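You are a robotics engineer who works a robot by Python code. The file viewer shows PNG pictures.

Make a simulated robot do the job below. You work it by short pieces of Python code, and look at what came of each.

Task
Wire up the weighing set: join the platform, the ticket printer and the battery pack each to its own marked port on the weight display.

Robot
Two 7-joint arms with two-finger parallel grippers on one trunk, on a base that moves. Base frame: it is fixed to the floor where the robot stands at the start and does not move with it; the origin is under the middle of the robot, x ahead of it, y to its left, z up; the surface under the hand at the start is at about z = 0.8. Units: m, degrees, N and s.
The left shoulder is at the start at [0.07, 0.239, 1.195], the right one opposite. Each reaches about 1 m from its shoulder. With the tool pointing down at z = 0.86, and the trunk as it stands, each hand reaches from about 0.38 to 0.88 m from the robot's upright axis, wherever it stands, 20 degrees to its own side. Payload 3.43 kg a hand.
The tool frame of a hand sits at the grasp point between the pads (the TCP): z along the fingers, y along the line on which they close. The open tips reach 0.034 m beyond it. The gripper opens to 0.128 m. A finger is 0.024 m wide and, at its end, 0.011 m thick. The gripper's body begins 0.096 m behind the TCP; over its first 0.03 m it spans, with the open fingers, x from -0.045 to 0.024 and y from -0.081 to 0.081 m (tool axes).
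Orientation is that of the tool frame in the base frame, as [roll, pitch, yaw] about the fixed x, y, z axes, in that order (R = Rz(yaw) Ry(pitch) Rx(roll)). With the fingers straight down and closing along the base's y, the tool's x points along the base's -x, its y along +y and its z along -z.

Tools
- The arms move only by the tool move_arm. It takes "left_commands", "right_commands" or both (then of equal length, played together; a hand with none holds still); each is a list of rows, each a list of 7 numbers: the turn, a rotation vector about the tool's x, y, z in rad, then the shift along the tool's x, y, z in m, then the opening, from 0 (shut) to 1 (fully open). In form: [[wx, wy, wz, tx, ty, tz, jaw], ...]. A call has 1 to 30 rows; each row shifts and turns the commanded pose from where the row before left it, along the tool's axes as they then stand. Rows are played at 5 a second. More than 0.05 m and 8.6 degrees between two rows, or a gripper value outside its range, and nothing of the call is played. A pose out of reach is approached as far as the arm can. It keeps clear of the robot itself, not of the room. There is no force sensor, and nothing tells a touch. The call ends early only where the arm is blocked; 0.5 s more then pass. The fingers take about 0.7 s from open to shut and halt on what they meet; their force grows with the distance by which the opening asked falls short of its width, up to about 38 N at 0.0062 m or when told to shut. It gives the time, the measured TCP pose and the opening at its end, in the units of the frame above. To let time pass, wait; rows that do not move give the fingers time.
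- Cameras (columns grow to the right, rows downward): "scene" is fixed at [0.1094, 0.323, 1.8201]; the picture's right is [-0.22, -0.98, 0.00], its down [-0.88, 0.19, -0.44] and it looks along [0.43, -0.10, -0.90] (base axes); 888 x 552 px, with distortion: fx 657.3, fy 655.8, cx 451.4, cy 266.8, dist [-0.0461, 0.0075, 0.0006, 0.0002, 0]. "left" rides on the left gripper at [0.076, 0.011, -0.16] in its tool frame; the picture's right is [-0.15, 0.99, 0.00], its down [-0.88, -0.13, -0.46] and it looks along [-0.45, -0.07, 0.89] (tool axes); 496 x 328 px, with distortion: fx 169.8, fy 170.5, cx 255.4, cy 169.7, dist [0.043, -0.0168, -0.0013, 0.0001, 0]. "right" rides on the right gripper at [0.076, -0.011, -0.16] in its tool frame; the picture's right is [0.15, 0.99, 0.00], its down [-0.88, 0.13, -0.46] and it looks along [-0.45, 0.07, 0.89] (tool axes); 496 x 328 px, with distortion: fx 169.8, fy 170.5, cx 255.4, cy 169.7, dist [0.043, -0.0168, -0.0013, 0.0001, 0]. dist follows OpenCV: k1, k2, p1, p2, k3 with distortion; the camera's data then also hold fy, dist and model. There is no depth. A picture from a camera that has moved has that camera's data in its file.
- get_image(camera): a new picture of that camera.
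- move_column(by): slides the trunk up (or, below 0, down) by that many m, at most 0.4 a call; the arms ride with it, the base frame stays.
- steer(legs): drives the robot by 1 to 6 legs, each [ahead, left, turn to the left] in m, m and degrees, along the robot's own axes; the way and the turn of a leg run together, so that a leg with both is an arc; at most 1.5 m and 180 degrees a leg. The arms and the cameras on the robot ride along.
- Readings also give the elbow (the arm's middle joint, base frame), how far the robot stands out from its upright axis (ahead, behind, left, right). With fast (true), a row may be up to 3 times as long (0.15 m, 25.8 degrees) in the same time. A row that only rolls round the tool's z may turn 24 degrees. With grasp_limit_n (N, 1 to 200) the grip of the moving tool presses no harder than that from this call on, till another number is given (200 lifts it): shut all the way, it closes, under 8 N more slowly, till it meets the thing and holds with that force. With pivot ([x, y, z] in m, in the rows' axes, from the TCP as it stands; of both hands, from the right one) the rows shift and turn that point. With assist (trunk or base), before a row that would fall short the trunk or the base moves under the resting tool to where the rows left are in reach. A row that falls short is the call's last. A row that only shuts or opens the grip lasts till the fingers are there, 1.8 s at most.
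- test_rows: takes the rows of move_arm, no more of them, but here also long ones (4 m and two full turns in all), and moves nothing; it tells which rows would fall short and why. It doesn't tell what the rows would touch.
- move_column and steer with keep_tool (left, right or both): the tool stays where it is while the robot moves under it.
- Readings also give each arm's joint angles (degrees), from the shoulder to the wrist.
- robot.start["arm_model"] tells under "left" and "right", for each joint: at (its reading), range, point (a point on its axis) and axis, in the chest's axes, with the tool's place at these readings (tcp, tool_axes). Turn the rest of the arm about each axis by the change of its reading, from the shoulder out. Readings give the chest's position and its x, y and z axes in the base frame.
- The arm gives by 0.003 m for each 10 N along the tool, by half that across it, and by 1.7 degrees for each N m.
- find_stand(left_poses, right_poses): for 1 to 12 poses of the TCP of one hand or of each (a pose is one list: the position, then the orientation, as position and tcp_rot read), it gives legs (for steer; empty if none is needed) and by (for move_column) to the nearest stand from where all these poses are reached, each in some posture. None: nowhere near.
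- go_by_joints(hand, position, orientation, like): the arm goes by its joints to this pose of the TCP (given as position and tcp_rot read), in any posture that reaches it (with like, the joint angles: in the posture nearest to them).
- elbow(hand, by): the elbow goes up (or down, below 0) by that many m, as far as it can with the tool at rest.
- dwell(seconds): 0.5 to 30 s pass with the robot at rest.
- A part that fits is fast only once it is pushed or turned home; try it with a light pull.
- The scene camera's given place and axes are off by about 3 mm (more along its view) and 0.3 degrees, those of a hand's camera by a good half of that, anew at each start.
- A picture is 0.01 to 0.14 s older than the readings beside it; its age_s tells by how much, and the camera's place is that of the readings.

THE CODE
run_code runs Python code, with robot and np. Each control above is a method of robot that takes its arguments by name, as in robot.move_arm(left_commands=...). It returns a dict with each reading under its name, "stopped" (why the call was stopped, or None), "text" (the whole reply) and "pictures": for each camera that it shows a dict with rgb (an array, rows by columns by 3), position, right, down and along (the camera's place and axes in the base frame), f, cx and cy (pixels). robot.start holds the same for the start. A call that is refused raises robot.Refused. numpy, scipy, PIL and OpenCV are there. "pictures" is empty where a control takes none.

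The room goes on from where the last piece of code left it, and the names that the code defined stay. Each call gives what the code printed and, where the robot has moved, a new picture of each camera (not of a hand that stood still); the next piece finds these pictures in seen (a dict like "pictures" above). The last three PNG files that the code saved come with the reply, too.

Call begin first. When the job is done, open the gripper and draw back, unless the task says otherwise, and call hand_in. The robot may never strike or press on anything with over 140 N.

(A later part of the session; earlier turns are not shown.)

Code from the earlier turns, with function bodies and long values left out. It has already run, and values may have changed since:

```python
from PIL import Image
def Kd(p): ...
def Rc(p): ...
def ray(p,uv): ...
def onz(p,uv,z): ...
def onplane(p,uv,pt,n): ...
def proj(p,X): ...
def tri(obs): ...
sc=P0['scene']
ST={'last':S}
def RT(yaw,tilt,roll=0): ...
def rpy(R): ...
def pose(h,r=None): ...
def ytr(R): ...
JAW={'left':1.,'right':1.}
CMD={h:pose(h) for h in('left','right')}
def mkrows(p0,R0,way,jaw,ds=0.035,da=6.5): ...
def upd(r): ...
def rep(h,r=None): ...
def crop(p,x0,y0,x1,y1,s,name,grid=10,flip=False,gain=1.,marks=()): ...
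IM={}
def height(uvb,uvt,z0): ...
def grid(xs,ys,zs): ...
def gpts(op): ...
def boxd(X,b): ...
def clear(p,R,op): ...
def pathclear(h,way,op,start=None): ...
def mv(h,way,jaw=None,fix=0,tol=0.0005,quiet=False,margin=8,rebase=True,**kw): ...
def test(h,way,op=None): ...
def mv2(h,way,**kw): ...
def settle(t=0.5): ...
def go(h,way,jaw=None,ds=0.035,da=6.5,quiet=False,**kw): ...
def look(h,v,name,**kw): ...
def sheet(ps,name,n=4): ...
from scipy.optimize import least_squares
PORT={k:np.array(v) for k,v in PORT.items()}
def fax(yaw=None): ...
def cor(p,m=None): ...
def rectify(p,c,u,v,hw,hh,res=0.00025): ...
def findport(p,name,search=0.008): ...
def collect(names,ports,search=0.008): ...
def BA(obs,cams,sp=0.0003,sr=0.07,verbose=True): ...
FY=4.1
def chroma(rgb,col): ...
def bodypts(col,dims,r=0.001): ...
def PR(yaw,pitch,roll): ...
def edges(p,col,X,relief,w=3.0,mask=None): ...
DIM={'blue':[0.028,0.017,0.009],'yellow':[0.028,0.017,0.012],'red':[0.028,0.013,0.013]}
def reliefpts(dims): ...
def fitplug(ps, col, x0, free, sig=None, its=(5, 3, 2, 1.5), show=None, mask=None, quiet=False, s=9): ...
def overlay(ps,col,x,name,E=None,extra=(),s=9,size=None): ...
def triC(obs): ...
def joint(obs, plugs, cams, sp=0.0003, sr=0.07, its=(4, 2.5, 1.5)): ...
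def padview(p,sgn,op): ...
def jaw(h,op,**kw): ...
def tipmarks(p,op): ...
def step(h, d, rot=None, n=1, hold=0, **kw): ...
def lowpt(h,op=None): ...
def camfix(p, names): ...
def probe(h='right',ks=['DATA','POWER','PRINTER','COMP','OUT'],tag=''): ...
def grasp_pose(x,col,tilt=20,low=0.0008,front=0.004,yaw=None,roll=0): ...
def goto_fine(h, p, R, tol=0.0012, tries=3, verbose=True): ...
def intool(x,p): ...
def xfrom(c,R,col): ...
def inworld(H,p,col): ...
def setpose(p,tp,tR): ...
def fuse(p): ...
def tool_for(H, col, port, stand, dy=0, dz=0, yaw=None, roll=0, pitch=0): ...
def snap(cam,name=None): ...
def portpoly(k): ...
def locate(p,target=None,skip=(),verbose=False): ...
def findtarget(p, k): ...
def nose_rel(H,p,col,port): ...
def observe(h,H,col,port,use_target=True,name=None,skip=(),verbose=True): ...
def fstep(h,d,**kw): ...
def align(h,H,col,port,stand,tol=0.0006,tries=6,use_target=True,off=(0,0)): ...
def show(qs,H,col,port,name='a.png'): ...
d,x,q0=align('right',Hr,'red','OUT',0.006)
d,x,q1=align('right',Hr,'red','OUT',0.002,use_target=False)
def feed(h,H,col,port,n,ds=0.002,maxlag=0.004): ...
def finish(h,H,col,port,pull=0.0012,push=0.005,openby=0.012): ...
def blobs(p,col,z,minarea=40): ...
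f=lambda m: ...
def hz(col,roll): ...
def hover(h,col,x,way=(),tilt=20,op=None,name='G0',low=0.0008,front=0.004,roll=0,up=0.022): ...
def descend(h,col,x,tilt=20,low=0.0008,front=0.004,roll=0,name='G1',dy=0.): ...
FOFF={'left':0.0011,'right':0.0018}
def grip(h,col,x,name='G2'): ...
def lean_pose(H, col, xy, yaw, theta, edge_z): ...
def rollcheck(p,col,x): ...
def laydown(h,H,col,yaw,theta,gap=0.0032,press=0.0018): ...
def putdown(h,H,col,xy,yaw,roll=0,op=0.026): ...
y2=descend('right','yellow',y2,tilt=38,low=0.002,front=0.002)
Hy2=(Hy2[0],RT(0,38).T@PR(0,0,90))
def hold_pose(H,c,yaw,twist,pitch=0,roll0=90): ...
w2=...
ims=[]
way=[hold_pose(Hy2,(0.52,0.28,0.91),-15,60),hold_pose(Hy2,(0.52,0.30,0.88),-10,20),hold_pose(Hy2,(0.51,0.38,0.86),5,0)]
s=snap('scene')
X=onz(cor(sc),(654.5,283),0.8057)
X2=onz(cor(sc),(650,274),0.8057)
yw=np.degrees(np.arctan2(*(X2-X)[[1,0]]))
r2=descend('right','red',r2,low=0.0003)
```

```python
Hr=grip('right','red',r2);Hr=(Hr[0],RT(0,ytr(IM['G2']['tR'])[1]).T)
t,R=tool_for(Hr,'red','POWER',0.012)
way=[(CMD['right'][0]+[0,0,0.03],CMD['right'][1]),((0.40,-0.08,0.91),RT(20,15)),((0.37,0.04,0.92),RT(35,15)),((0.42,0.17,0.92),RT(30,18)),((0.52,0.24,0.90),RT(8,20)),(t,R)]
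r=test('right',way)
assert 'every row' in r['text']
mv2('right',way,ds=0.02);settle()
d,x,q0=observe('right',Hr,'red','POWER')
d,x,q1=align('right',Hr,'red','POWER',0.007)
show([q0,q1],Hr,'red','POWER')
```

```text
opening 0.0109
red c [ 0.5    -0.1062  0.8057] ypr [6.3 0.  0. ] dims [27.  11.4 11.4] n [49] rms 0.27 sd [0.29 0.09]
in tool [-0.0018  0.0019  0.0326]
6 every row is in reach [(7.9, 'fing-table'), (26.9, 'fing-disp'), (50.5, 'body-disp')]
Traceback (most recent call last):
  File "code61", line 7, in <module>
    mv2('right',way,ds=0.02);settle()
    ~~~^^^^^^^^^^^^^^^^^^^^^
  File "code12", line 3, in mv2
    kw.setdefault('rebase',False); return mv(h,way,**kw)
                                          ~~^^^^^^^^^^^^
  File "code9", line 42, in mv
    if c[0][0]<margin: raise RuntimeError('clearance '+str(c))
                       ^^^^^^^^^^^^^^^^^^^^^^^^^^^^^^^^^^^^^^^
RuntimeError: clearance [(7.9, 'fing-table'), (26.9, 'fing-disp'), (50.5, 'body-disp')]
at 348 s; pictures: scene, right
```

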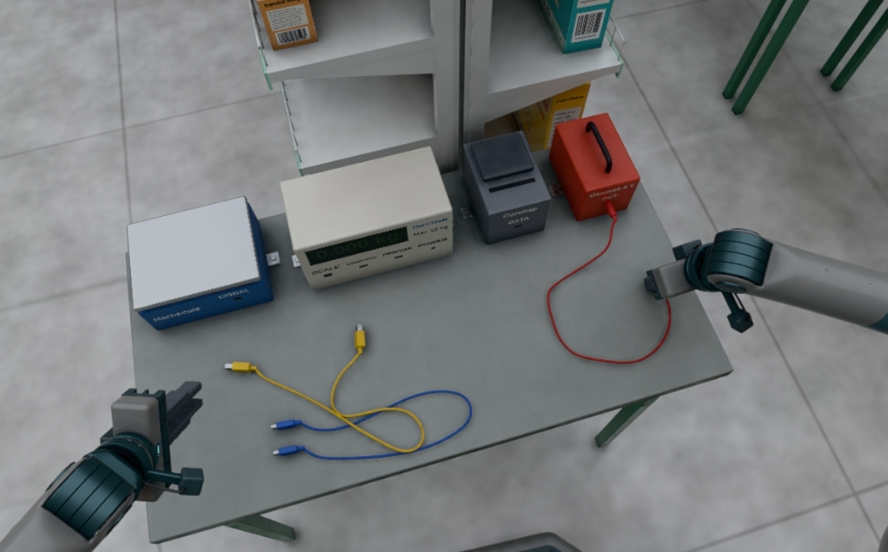

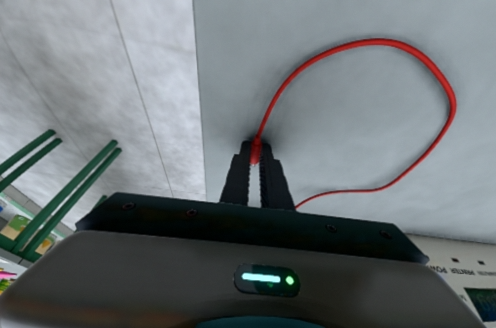

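```python
Hr=(np.array([-0.0020,0.0019,0.0332]),Hr[1])
t,R=tool_for(Hr,'red','POWER',0.012);way[-1]=(t,R)
mv2('right',way,ds=0.02,margin=5);settle()
d,x,q0=observe('right',Hr,'red','POWER')
d,x,q1=align('right',Hr,'red','POWER',0.007)
show([q0,q1],Hr,'red','POWER')
```

```text
right t 356.1 p [0.5713 0.2452 0.875 ] ytr [ 4.1 19.9 -0. ] open 0.0109 err mm [-3.  -0.2 -0.9] q [72.4, 10.2, -80.0, 89.4, 53.5, -90.0, 71.5] elb [0.3807, -0.0811, 1.0735] stopped None
   clear [(7.9, 'fing-table'), (27.2, 'fing-disp'), (51.1, 'body-disp')]
  locate [('SIGNAL', [0.09, -0.03]), ('SCALE', [-0.11, -0.0]), ('COMP', [-0.15, 0.02]), ('PRINTER', [-0.06, 0.06]), ('POWER', [0.04, -0.0]), ('DATA', [-0.1, -0.01])] shift [ 0.26 -1.05  0.19] [-0.02 -0.01 -0.02]
nose (in,left,up) mm [-13.42  -0.01  -1.54] plug ypr [ 4.09 -0.   -0.02] hand-cmd [-1.4  0.  -1.5] open 0.0109
nose (in,left,up) mm [-13.42  -0.    -1.54] plug ypr [ 4.09 -0.   -0.02] hand-cmd [-1.4  0.  -1.5] open 0.0109
nose (in,left,up) mm [-6.8  -0.34  1.1 ] plug ypr [ 4.08 -0.06 -0.04] hand-cmd [-1.2 -0.3 -0.1] open 0.0109
nose (in,left,up) mm [-6.31 -0.57 -0.  ] plug ypr [ 4.07 -0.03 -0.06] hand-cmd [-0.5 -0.8 -0.4] open 0.0109
at 359 s; pictures: scene, right, a.png
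```

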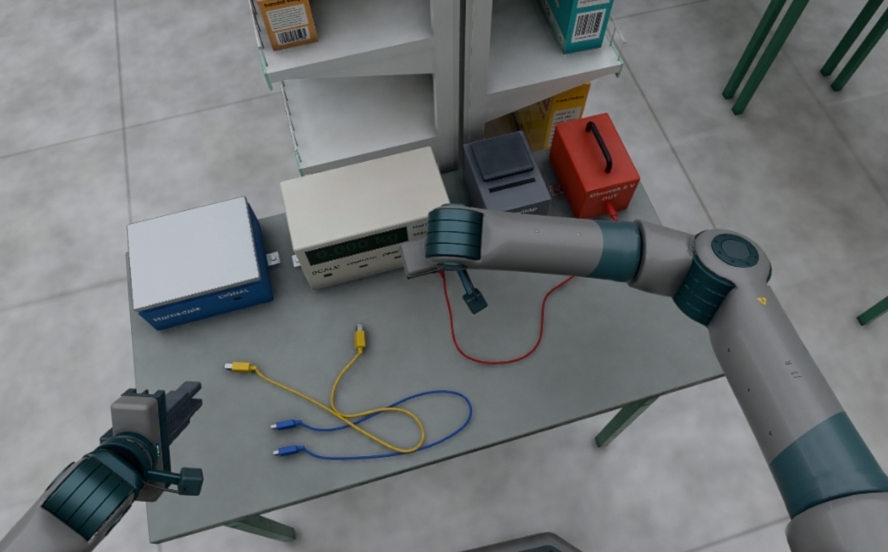

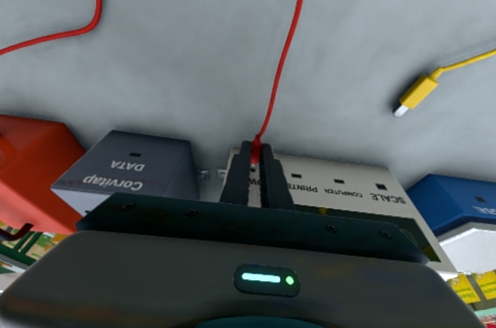

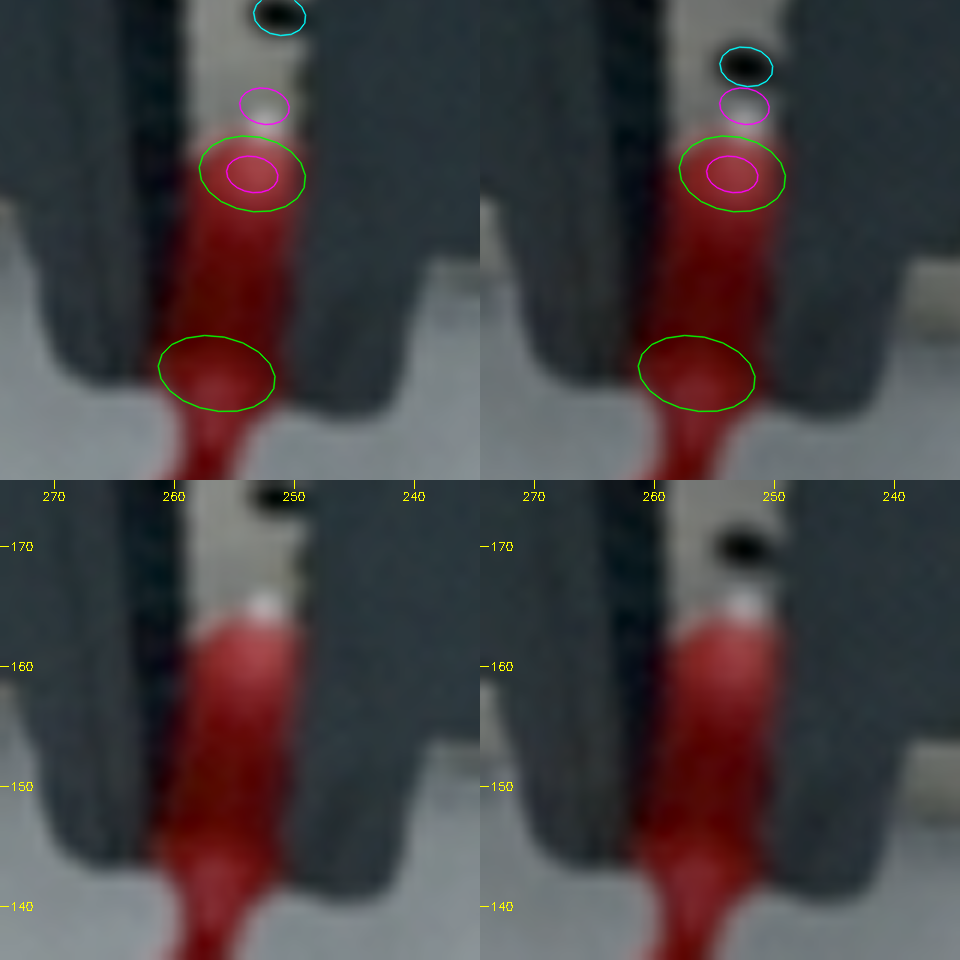

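```python
d,x,q1=align('right',Hr,'red','POWER',0.002,use_target=False,off=(0.0004,-0.0002),tol=0.0005)
qs=feed('right',Hr,'red','POWER',8,maxlag=0.0052)
show([qs[1],qs[3],qs[-2],qs[-1]] if len(qs)>4 else qs,Hr,'red','POWER')
```

```text
nose (in,left,up) mm [-6.38 -0.71 -0.08] plug ypr [ 4.08 -0.03 -0.03] hand-cmd [-0.6 -0.9 -0.4] open 0.0109
nose (in,left,up) mm [-2.58  0.35 -0.94] plug ypr [ 4.09 -0.07 -0.07] hand-cmd [-1.2 -0.7 -1.2] open 0.0109
nose (in,left,up) mm [-1.59  0.07  0.24] plug ypr [ 4.11 -0.07 -0.03] hand-cmd [-0.8 -1.  -0.6] open 0.0109
nose (in,left,up) mm [0.33 0.66 0.2 ] plug ypr [ 4.08 -0.03 -0.04] hand-cmd [-0.9 -0.4 -0.6] open 0.0109
nose (in,left,up) mm [ 2.17  0.22 -0.03] plug ypr [ 4.1   0.   -0.01] hand-cmd [-1.  -0.9 -0.8] open 0.0109
nose (in,left,up) mm [ 4.48  0.55 -0.48] plug ypr [4.17 0.2  0.01] hand-cmd [-0.6 -0.6 -1.2] open 0.0109
nose (in,left,up) mm [ 4.68  0.67 -0.51] plug ypr [ 4.09  0.67 -0.11] hand-cmd [-2.1 -0.4 -0.9] open 0.0109
nose (in,left,up) mm [ 4.73  0.62 -0.48] plug ypr [ 4.13  0.8  -0.1 ] hand-cmd [-4.  -0.5 -0.8] open 0.0109
nose (in,left,up) mm [ 7.76  0.32 -1.66] plug ypr [ 4.3   1.04 -0.02] hand-cmd [-2.8 -0.9 -1.8] open 0.0109
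nose (in,left,up) mm [ 8.72  0.59 -1.75] plug ypr [ 4.06  1.27 -0.19] hand-cmd [-3.8 -0.4 -1.7] open 0.0109
nose (in,left,up) mm [12.    0.55 -1.66] plug ypr [ 4.05  1.04 -0.18] hand-cmd [-2.6 -0.4 -1.8] open 0.0109
at 366 s; pictures: scene, right, a.png
```

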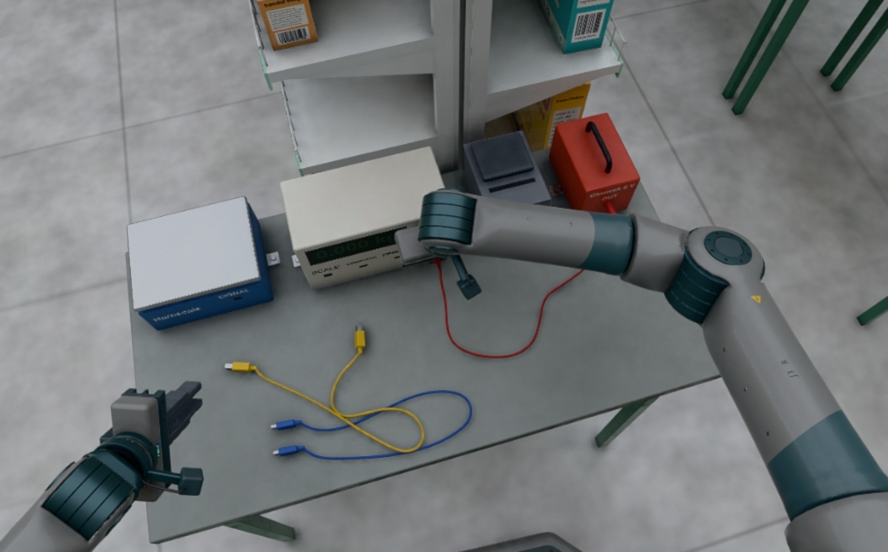

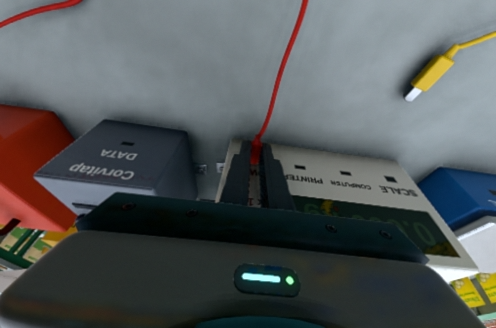

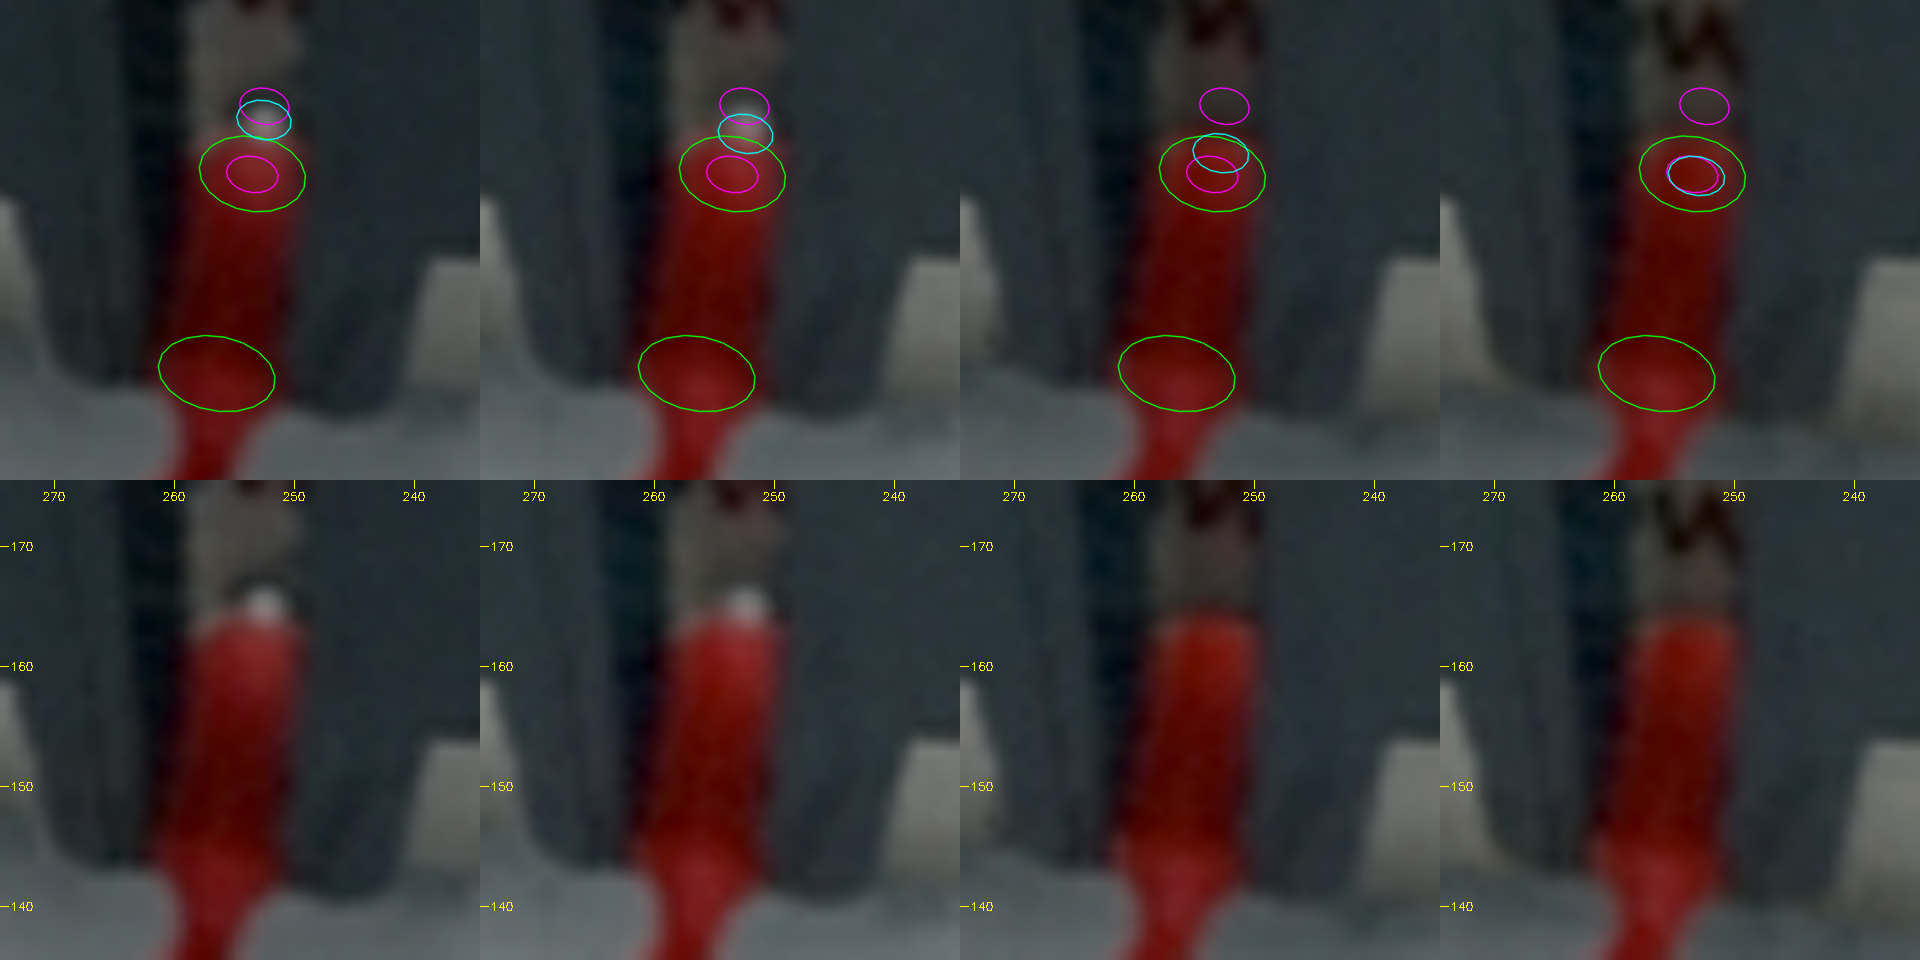

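```python
qs=feed('right',Hr,'red','POWER',3,ds=0.0015,maxlag=0.0052)
finish('right',Hr,'red','POWER')
p=snap('right','I0')
fstep('right',[-0.004,0,0.014],n=2);fstep('right',[-0.02,0,0.03],n=2)
p2=look('right',[((0.55,0.22,0.93),RT(30,30)),((0.565,0.235,0.915),RT(50,42))],'I1');u=proj(cor(p2),PORT['POWER'])
Image.fromarray(np.hstack([crop(p,229,125,279,175,12,None,flip=True,gain=1.4),crop(p2,int(u[0])-20,int(u[1])-30,int(u[0])+40,int(u[1])+20,12,None,flip=True,gain=1.4)])).save('a.png')
```

```text
nose (in,left,up) mm [12.75  0.64 -1.64] plug ypr [ 3.93  1.12 -0.27] hand-cmd [-3.3 -0.2 -1.7] open 0.0109
nose (in,left,up) mm [12.78  0.68 -1.63] plug ypr [ 3.95  1.29 -0.32] hand-cmd [-4.7 -0.2 -1.6] open 0.0109
nose (in,left,up) mm [12.76  0.63 -1.7 ] plug ypr [ 4.02  1.53 -0.28] hand-cmd [-6.1 -0.3 -1.5] open 0.0109
lagging
nose (in,left,up) mm [12.74  0.62 -1.67] plug ypr [ 4.02  1.53 -0.29] hand-cmd [-6.1 -0.3 -1.5] open 0.0109
relaxed
nose (in,left,up) mm [12.81  0.62 -1.65] plug ypr [ 4.09  0.73 -0.08] hand-cmd [-0.9 -0.5 -2. ] open 0.0109
pulled
nose (in,left,up) mm [12.7   0.57 -1.52] plug ypr [ 4.09  0.43 -0.03] hand-cmd [ 0.6 -0.5 -2. ] open 0.0109
pushed
nose (in,left,up) mm [12.71  0.6  -1.62] plug ypr [ 4.14  1.27 -0.07] hand-cmd [-5.2 -0.5 -1.6] open 0.0109
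relaxed
nose (in,left,up) mm [12.8   0.7  -1.59] plug ypr [ 4.16  0.92 -0.01] hand-cmd [-1.3 -0.5 -1.8] open 0.0109
right t 378.0 p [0.5644 0.2328 0.9156] ytr [49.97 42.1   0.3 ] open 0.023 err mm [-0.6 -2.2  0.6] q [70.0, 27.4, -79.5, 105.3, 53.1, -57.7, 30.6] elb [0.3462, -0.203, 1.0699] stopped None
at 378 s; pictures: scene, right, a.png
```

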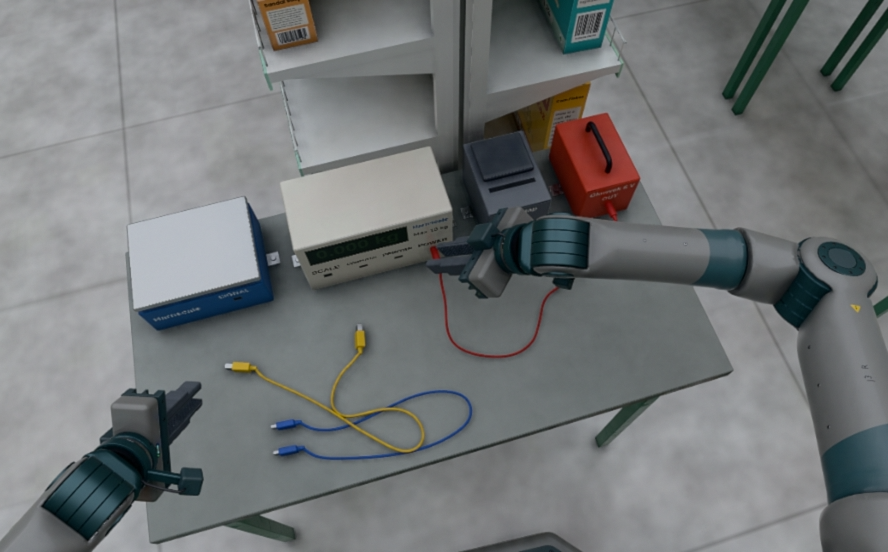

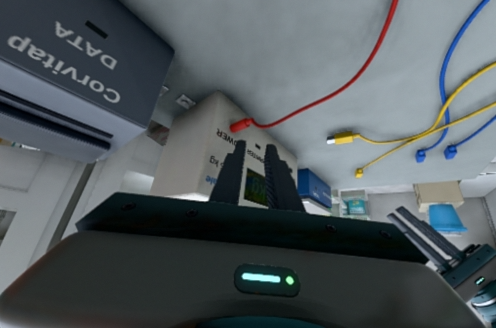

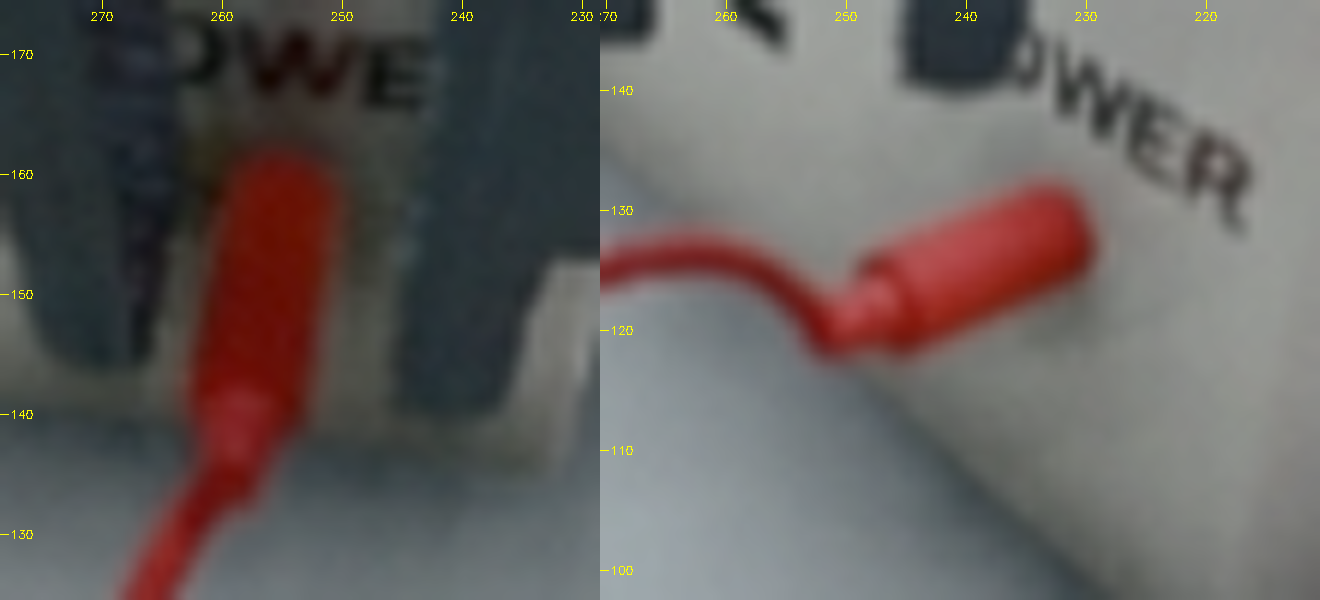

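```python
f,l,u=fax()
def seated(names,col,port,free=[0,1,2,3,4],show='a.png'):
    qs=[locate(IM[n],None,skip=INS) for n in names]
    c=PORT[port]-f*DIM[col][0]/2
    x=fitplug(qs,col,[*c,FY,0,0],free,show=show,its=(4,3,2,1.5));R=PR(*x[3:6]);d=x[:3]+R[:,0]*DIM[col][0]/2-PORT[port]
    print(port,'body front (in,left,up) mm',np.round(np.array([d@f,d@l,d@u])*1e3,2),'yaw',round(x[3]-FY,1),'pitch',round(x[4],1));return x
INS=['OUT','POWER']
seated(['I0','I1'],'red','POWER');
```

```text
red c [0.6091 0.2496 0.8465] ypr [ 3.6 -2.7  0. ] dims [27.  11.4 11.4] n [51, 44] rms 0.11 sd [0.24 0.09 0.16 0.4  0.76]
POWER body front (in,left,up) mm [-0.66 -0.28  1.75] yaw -0.5 pitch -2.7
at 378 s; pictures: a.png
```

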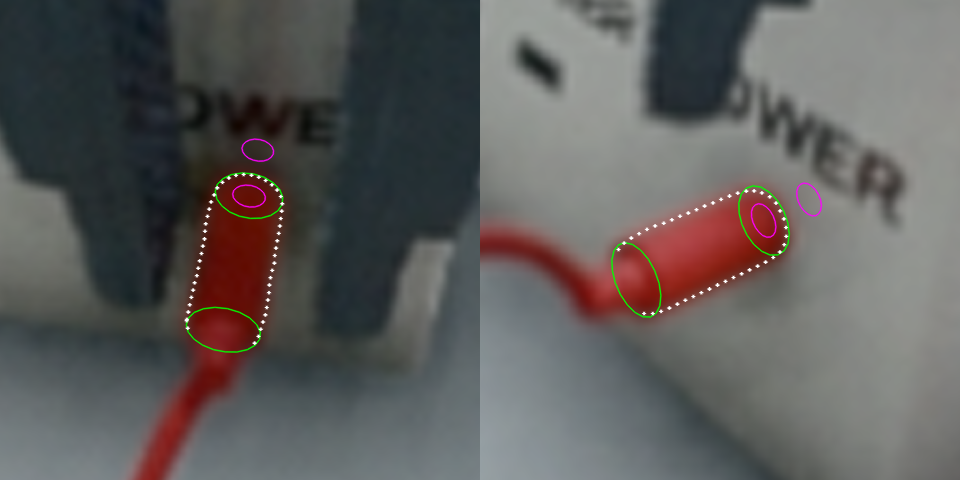

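```python
mv2('right',[((0.50,0.15,0.97),RT(20,25)),((0.47,0.10,1.0),RT(10,20))])
mv2('left',[((0.46,0.62,0.99),RT(40,10,-10))])
r=upd(robot.steer(legs=[[0,0.18,0]]));print(r['robot x, y, heading'],r['stopped']);settle()
for h in('left','right'):
    p=snap(h);CMD[h]=(p['tp'],p['tR']);rep(h)
def mv(h,way,jaw=None,fix=0,tol=0.0005,quiet=False,margin=8,rebase=False,**kw):
    op=max(ST['last'][h+'_opening'],0.128*(JAW[h] if jaw is None else jaw))
    c=pathclear(h,way,op)
    if c[0][0]<margin: raise RuntimeError('clearance '+str(c))
    if rebase: CMD[h]=pose(h)
    r=go(h,way,jaw,quiet=True,**kw)
    if not quiet: rep(h); print('   clear',c)
    if r[h+'_elbow'][2]<0.93: print('   ELBOW LOW',r[h+'_elbow'])
    return r
HC=np.array([0.46,0.47,0.90])
test('left',[(HC+[0.017,0.03,0.06],RT(0,0,-45)),(HC+[0.017,0.022,0.022],RT(0,0,-45))])
test('right',[(HC+[-0.02,-0.06,0.06],RT(0,20,45)),(HC+[-0.02,-0.02,0.02],RT(0,20,45)),((0.55,0.575,0.877),RT(4,20))]);
```

```text
right t 380.2 p [0.4715 0.0991 0.9984] ytr [ 9.97 20.1   0.19] open 0.023 err mm [ 1.5 -0.9 -1.6] q [80.1, 32.5, -73.1, 122.3, 69.0, -99.2, 74.5] elb [0.3481, -0.243, 1.1412] stopped None
   clear [(28.5, 'fing-disp'), (72.6, 'fing-pr'), (86.3, 'fing-table')]
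left t 382.9 p [0.4594 0.6206 0.9887] ytr [40.    9.85 -9.86] open 0.0147 err mm [-0.6  0.6 -1.3] q [54.8, 65.0, -40.9, 116.4, 75.0, -99.7, 82.5] elb [0.1497, 0.8219, 1.1025] stopped None
   clear [(88.5, 'fing-table'), (128.6, 'fing-plat'), (149.5, 'body-table')]
[-0.0978, 0.379, 0.0] None
left t 385.3 p [0.462  0.7957 0.9902] ytr [39.8   9.85 -9.86] open 0.0147 err mm [ 0.2 -0.8  0.6] q [54.9, 65.0, -40.9, 116.4, 75.1, -99.8, 82.5] elb [0.1506, 0.9955, 1.105] stopped None
right t 385.3 p [0.4698 0.2758 0.9991] ytr [ 9.6 20.   0. ] open 0.023 err mm [-1.   0.6 -0.2] q [79.9, 32.4, -73.3, 122.4, 68.7, -99.2, 74.6] elb [0.3413, -0.0662, 1.1441] stopped None
3 every row is in reach [(83.6, 'body-plat'), (85.0, 'fing-table'), (116.9, 'fing-plat')]
5 every row is in reach [(26.9, 'fing-plat'), (40.9, 'fing-table'), (61.5, 'body-disp')]
at 385 s; pictures: scene, right, left
```

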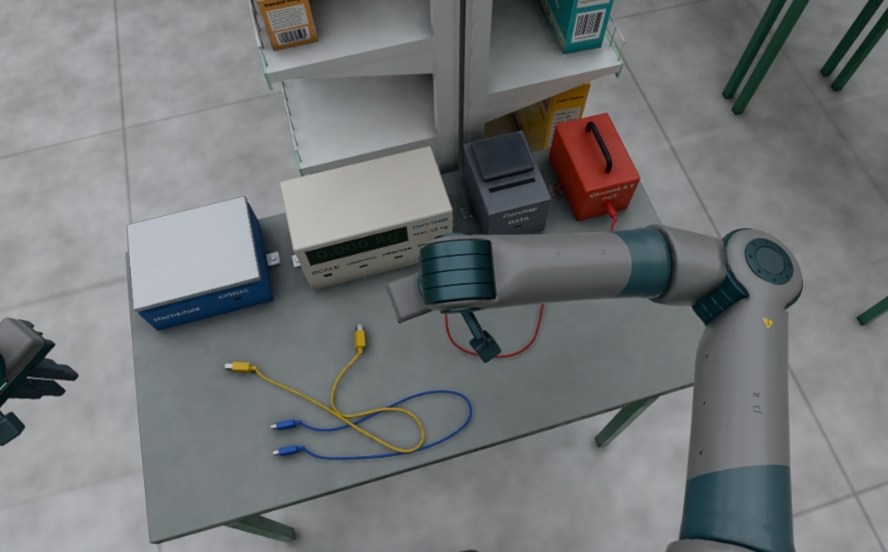

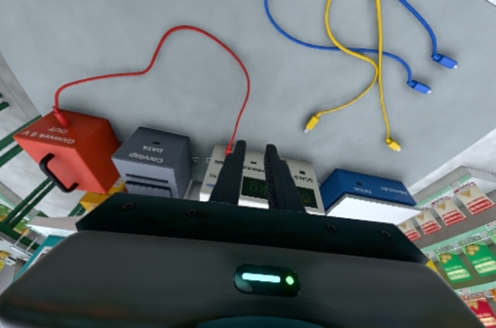

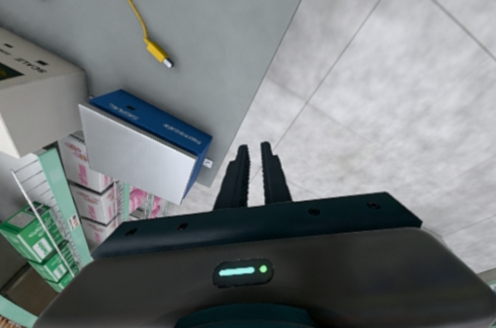

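```python
s=snap('scene');bl=blobs(s,'yellow',0.808);print(bl);X,a,_=max(bl,key=lambda b:b[0][1])
y1=hover('left','yellow',[X[0],X[1],0,a,0,90],tilt=0,op=0.028,low=0.003,front=-0.016,up=0.02)
y1=descend('left','yellow',y1,tilt=0,low=0.003,front=-0.016)
```

```text
[(array([0.5014, 0.3982, 0.808 ]), np.float64(172.49628197754515), 174), (array([0.4957, 0.5905, 0.808 ]), np.float64(68.3795392675036), 164)]
3 every row is in reach [(3.0, 'fing-table'), (41.0, 'body-plat'), (56.5, 'fing-plat')]
left t 389.5 p [0.5017 0.6055 0.8579] ytr [68.4  0.1  0. ] open 0.0279 err mm [-0.2 -0.8  0.9] q [62.7, 39.8, -66.4, 102.6, 70.4, -99.3, 125.4] elb [0.2859, 0.8673, 1.055] stopped None
yellow c [0.495  0.5917 0.808 ] ypr [73.2  0.  90. ] dims [26. 16. 12.] n [56] rms 0.22 sd [0.11 0.17 0.43]
[(3.0, 'fing-table'), (41.0, 'body-plat'), (57.0, 'fing-plat')]
yellow c [0.494  0.5918 0.808 ] ypr [75.8  0.  90. ] dims [26. 16. 12.] n [62] rms 0.12 sd [0.08 0.14 0.33]
low 0.8020 in tool [0.0182 0.002  0.028 ] [72.94  0.13  0.07]
at 392 s; pictures: scene, left, a.png
```

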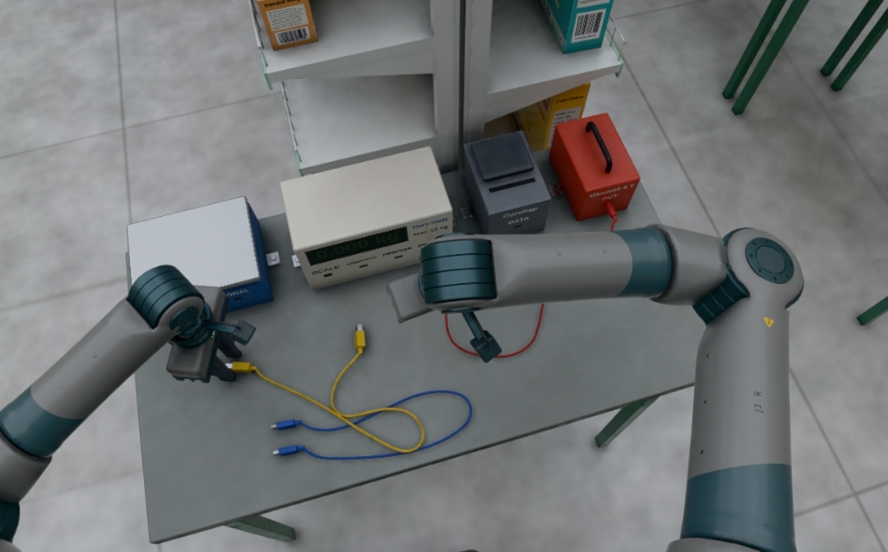

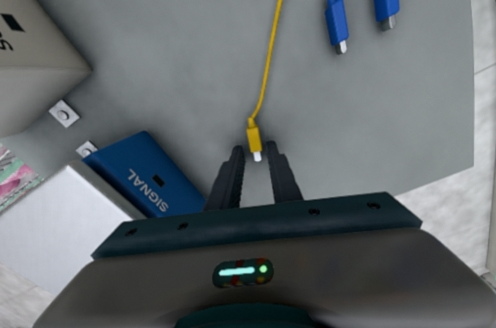

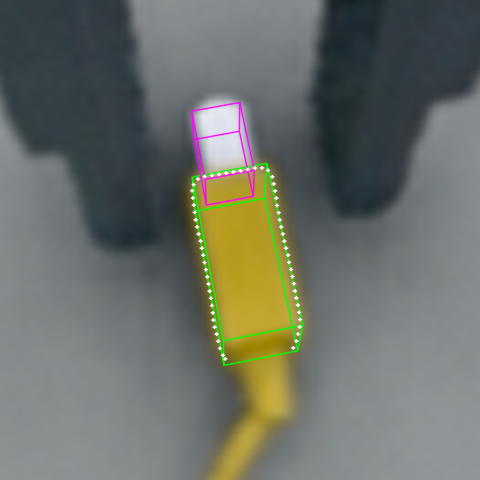

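```python
HA=grip('left','yellow',y1);HA=(HA[0],RT(0,0).T@PR(0,0,90))
HC=np.array([0.47,0.50,0.89])
step('left',[0,0,0.015],n=2)
way=[hold_pose(HA,(0.48,0.56,0.87),45,-10),hold_pose(HA,HC,0,-45)]
test('left',way);pA=look('left',way,'A0',ds=0.02)
xA=inworld(HA,pA,'yellow');print(xA)
overlay([pA],'yellow',xA,'a.png')
# receiving grip: plug frame flat in B, B tilted 20 deg
def HB_for(col,sfront=0.0,zfront=-0.003,tilt=20):
    R=RT(0,tilt);corner=np.array([sfront,0,zfront])      # front tip corner in the plug's frame
    tcp=corner-R@np.array([-0.012,0,0.034]);return (-R.T@tcp+np.array([0,FOFF['right'],0]),R.T)
HB0=HB_for('yellow');print(HB0[0])
def B_pose(xA,HB,back=0.0):
    Rp=PR(*xA[3:6]);R=Rp@HB[1].T;return xA[:3]-R@HB[0]-back*R[:,2],R
t,R=B_pose(xA,HB0,0.05);print(t,ytr(R))
jaw('right',0.030)
way=[(t+[0,-0.05,0.03],R),(t,R)]
test('right',way+[B_pose(xA,HB0)])
```

```text
opening 0.0117
yellow c [0.4954 0.5906 0.808 ] ypr [72.9  0.  90. ] dims [26. 16. 12.] n [62] rms 0.23 sd [0.09 0.15]
in tool [0.0184 0.0003 0.0277]
3 every row is in reach [(22.9, 'fing-table'), (62.5, 'body-plat'), (70.0, 'fing-plat')]
left t 397.6 p [0.4886 0.5203 0.9091] ytr [  0.     0.14 -45.  ] open 0.0117 err mm [ 0.2  0.9 -0.7] q [51.0, 45.5, -51.9, 103.4, 96.8, -70.0, 44.4] elb [0.2352, 0.9061, 1.016] stopped None
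[ 0.4709  0.5001  0.8897  0.1963 -0.0518 45.0049  0.026   0.016   0.012 ]
[-0.013   0.0018  0.0312]
[0.431  0.4479 0.9392] [ 0.25 20.07 45.  ]
4 every row is in reach [(62.1, 'fing-table'), (103.8, 'body-table'), (128.1, 'fing-disp')]
at 398 s; pictures: scene, right, left, a.png
```

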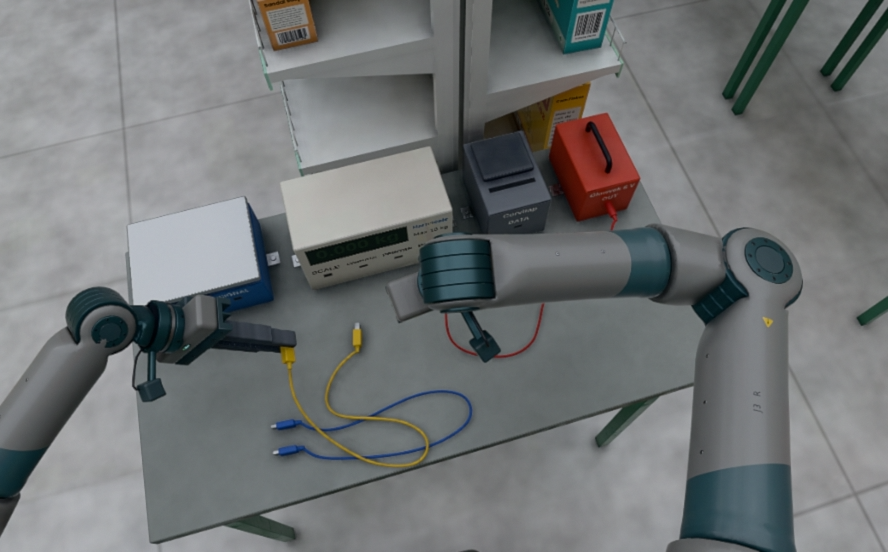

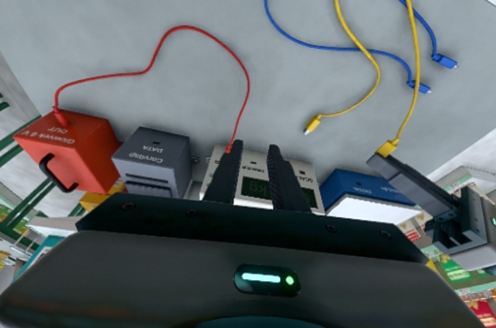

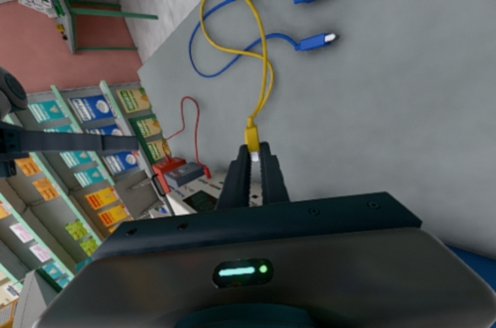

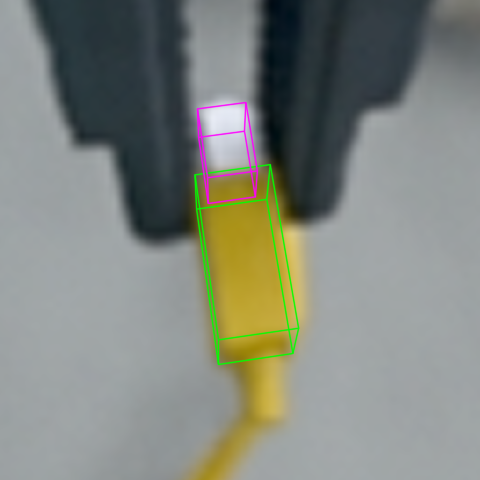

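```python
pB=look('right',way,'B0',ds=0.025)
pA=snap('left','A1');xA=inworld(HA,pA,'yellow')
overlay([pB,pA],'yellow',xA,'a.png')
```

```text
right t 401.4 p [0.4304 0.4465 0.9401] ytr [ 0.29 20.18 45.09] open 0.03 err mm [-0.6 -1.4  0.9] q [54.7, 26.2, -65.0, 125.9, 47.4, -68.7, 95.4] elb [0.3026, -0.025, 0.9788] stopped None
at 401 s; pictures: scene, right, a.png
```

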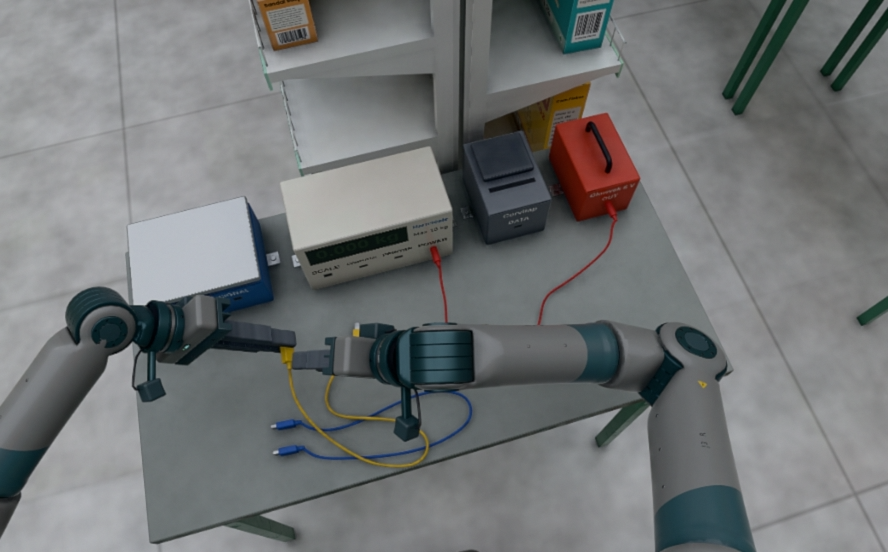

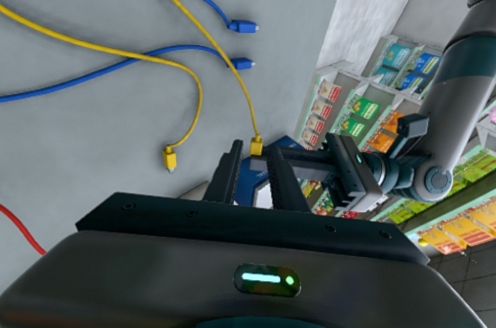

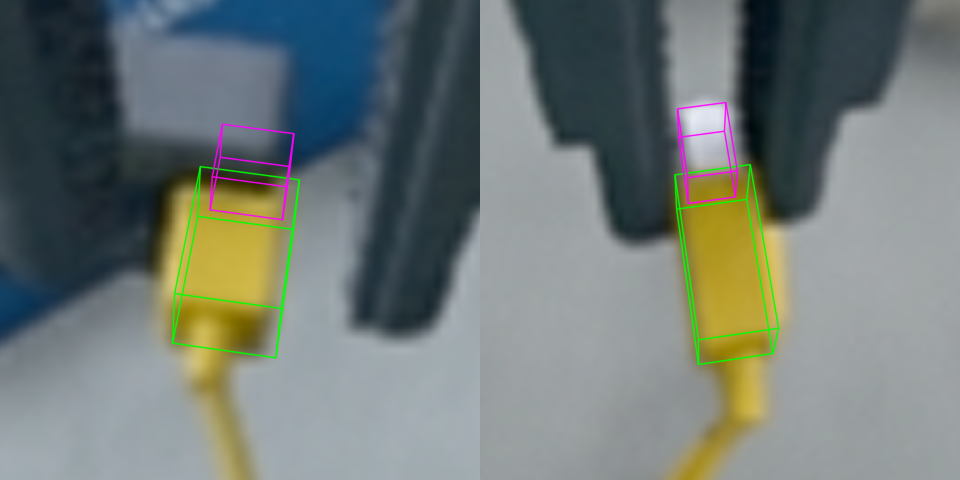

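```python
def frontmask(p,x,smax):
    c=cor(p);R=PR(*x[3:6]);a=proj(c,x[:3]);b=proj(c,x[:3]+R[:,0]*0.01);d=(b-a)/np.linalg.norm(b-a)
    lim=(proj(c,x[:3]+R[:,0]*smax)-a)@d
    return lambda e,n:(n@d>0.5) or ((e-a)@d>lim)
def fit_in_B(pB,xA,col,show=None,x0=None):
    # slide the plug across B's line of sight only; depth stays that of A's estimate
    c=cor(pB);v=xA[:3]-c['position'];v/=np.linalg.norm(v);e1=np.cross(v,[0,0,1.]);e1/=np.linalg.norm(e1);e2=np.cross(v,e1)
    x=(xA if x0 is None else x0).copy();W=lambda x,Q:x[:3]+Q@PR(*x[3:6]).T
    for w in(4,3,2,1.5):
        E=edges(c,col,W(x,bodypts(col,x[6:])),W(x,reliefpts(x[6:])*[1,.75,.75]),w,frontmask(pB,x,0.003))
        def res(d):
            y=x.copy();y[:3]+=(d[0]*e1+d[1]*e2)*1e-3
            return np.r_[((E[:,:2]*E[:,2:]).sum(1)-(E[:,2:]@proj(c,W(y,bodypts(col,y[6:]))).T).max(1))/0.4,d/5]
        s=least_squares(res,np.zeros(2),loss='soft_l1',jac=lambda d:np.array([(res(d+0.05*e)-res(d-0.05*e))/0.1 for e in np.eye(2)]).T);x[:3]+=(s.x[0]*e1+s.x[1]*e2)*1e-3
    print('B fit: n',len(E),'rms %.2f'%(s.fun[:-2].std()*.4),'shift in B tool mm',np.round(pB['tR'].T@(x[:3]-xA[:3])*1e3,1),'sd',np.round(np.sqrt(np.diag(np.linalg.inv(s.jac.T@s.jac))),2))
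    if show: overlay([pB],col,x,show,[E])
    return x
def fingerpolys(p,op,z0=0.0,dy=0.):
    return [p['tp']+np.array([[-.012,s*op/2+dy,z0],[-.012,s*op/2+dy,.034],[.012,s*op/2+dy,.034],[.012,s*op/2+dy,z0]])@p['tR'].T for s in(1,-1)]
def pair(pB,pA,xB,xA,col,name='a.png'):
    overlay([pB],col,xB,name,size=30);a=np.array(Image.open(name))
    overlay([pA],col,xA,name,extra=fingerpolys(pB,pB['op']),size=30);b=np.array(Image.open(name))
    u=np.round(proj(cor(pA),xA[:3]+PR(*xA[3:6])[:,0]*0.004)).astype(int)
    Image.fromarray(np.hstack([a,b,crop(pA,u[0]-30,u[1]-30,u[0]+30,u[1]+30,8,None,flip=True,gain=1.4)])).save(name)
def approach_B(xA,col,HB0,back):
    pB=snap('right');xB=fit_in_B(pB,xA,col);t,R=B_pose(xB,HB0,back)
    step('right',t-pB['tp'],n=max(2,int(np.linalg.norm(t-pB['tp'])/0.008)),hold=2)
    pB=snap('right','B1');xB=fit_in_B(pB,xA,col,x0=xB);print('plug in B',intool(xB,pB)[0],'goal',HB0[0]+[0,0,back])
    pA=snap('left','A1');pair(pB,pA,xB,inworld(HA,pA,col),col);return pB,xB
pB,xB=approach_B(xA,'yellow',HB0,0.022)
```

```text
B fit: n 26 rms 0.26 shift in B tool mm [-0.4  2.1 -0.2] sd [0.32 0.23]
B fit: n 29 rms 0.21 shift in B tool mm [0.4 1.7 0.1] sd [0.24 0.2 ]
plug in B [-0.0132 -0.0003  0.0527] goal [-0.013   0.0018  0.0532]
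at 402 s; pictures: scene, right, a.png
```

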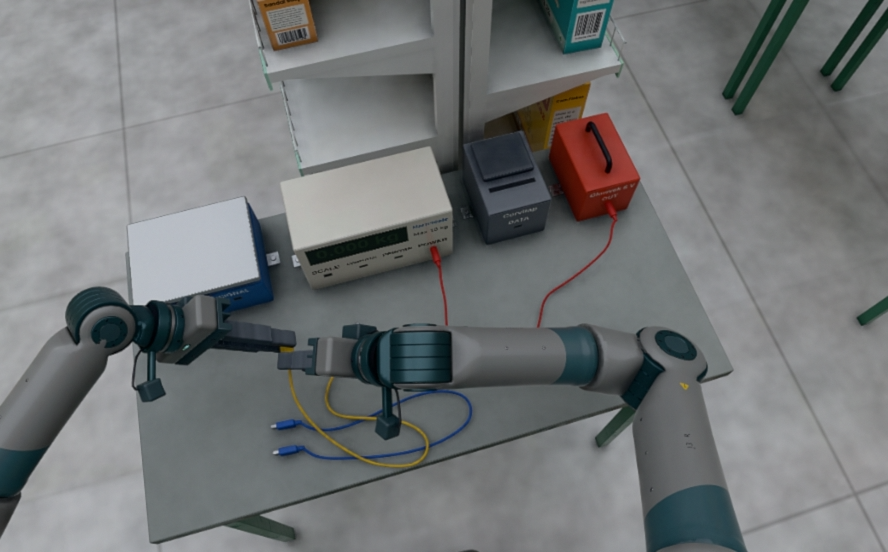

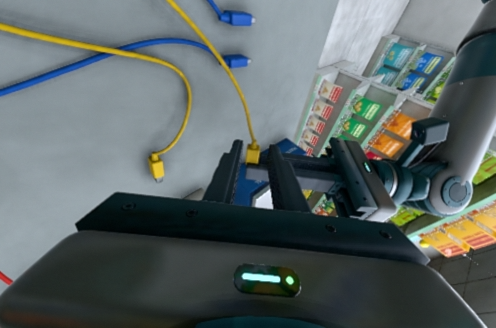

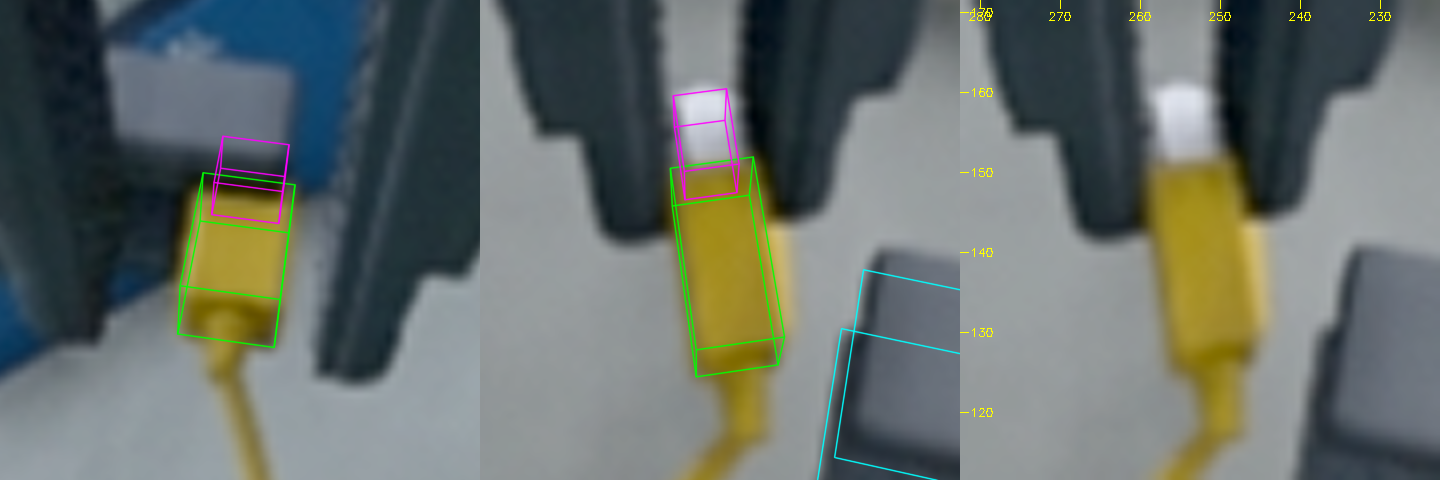

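```python
pB,xB=approach_B(xA,'yellow',HB0,0.010)
pB,xB=approach_B(xA,'yellow',HB0,0.0)
rep('left')
```

```text
B fit: n 29 rms 0.22 shift in B tool mm [0.4 1.7 0.1] sd [0.24 0.2 ]
B fit: n 29 rms 0.23 shift in B tool mm [0.9 1.8 0.3] sd [0.24 0.19]
plug in B [-0.013   0.0024  0.0404] goal [-0.013   0.0018  0.0412]
B fit: n 29 rms 0.24 shift in B tool mm [0.8 1.8 0.3] sd [0.24 0.19]
B fit: n 31 rms 0.27 shift in B tool mm [ 0.   2.5 -0.1] sd [0.21 0.16]
plug in B [-0.0118  0.0023  0.0305] goal [-0.013   0.0018  0.0312]
left t 404.7 p [0.4885 0.5206 0.909 ] ytr [  0.2   0.  -45. ] open 0.0117 err mm [ 0.1  1.2 -0.8] q [51.6, 45.6, -51.8, 103.7, 97.1, -70.5, 45.0] elb [0.2356, 0.9048, 1.0115] stopped None
at 405 s; pictures: scene, right, a.png
```

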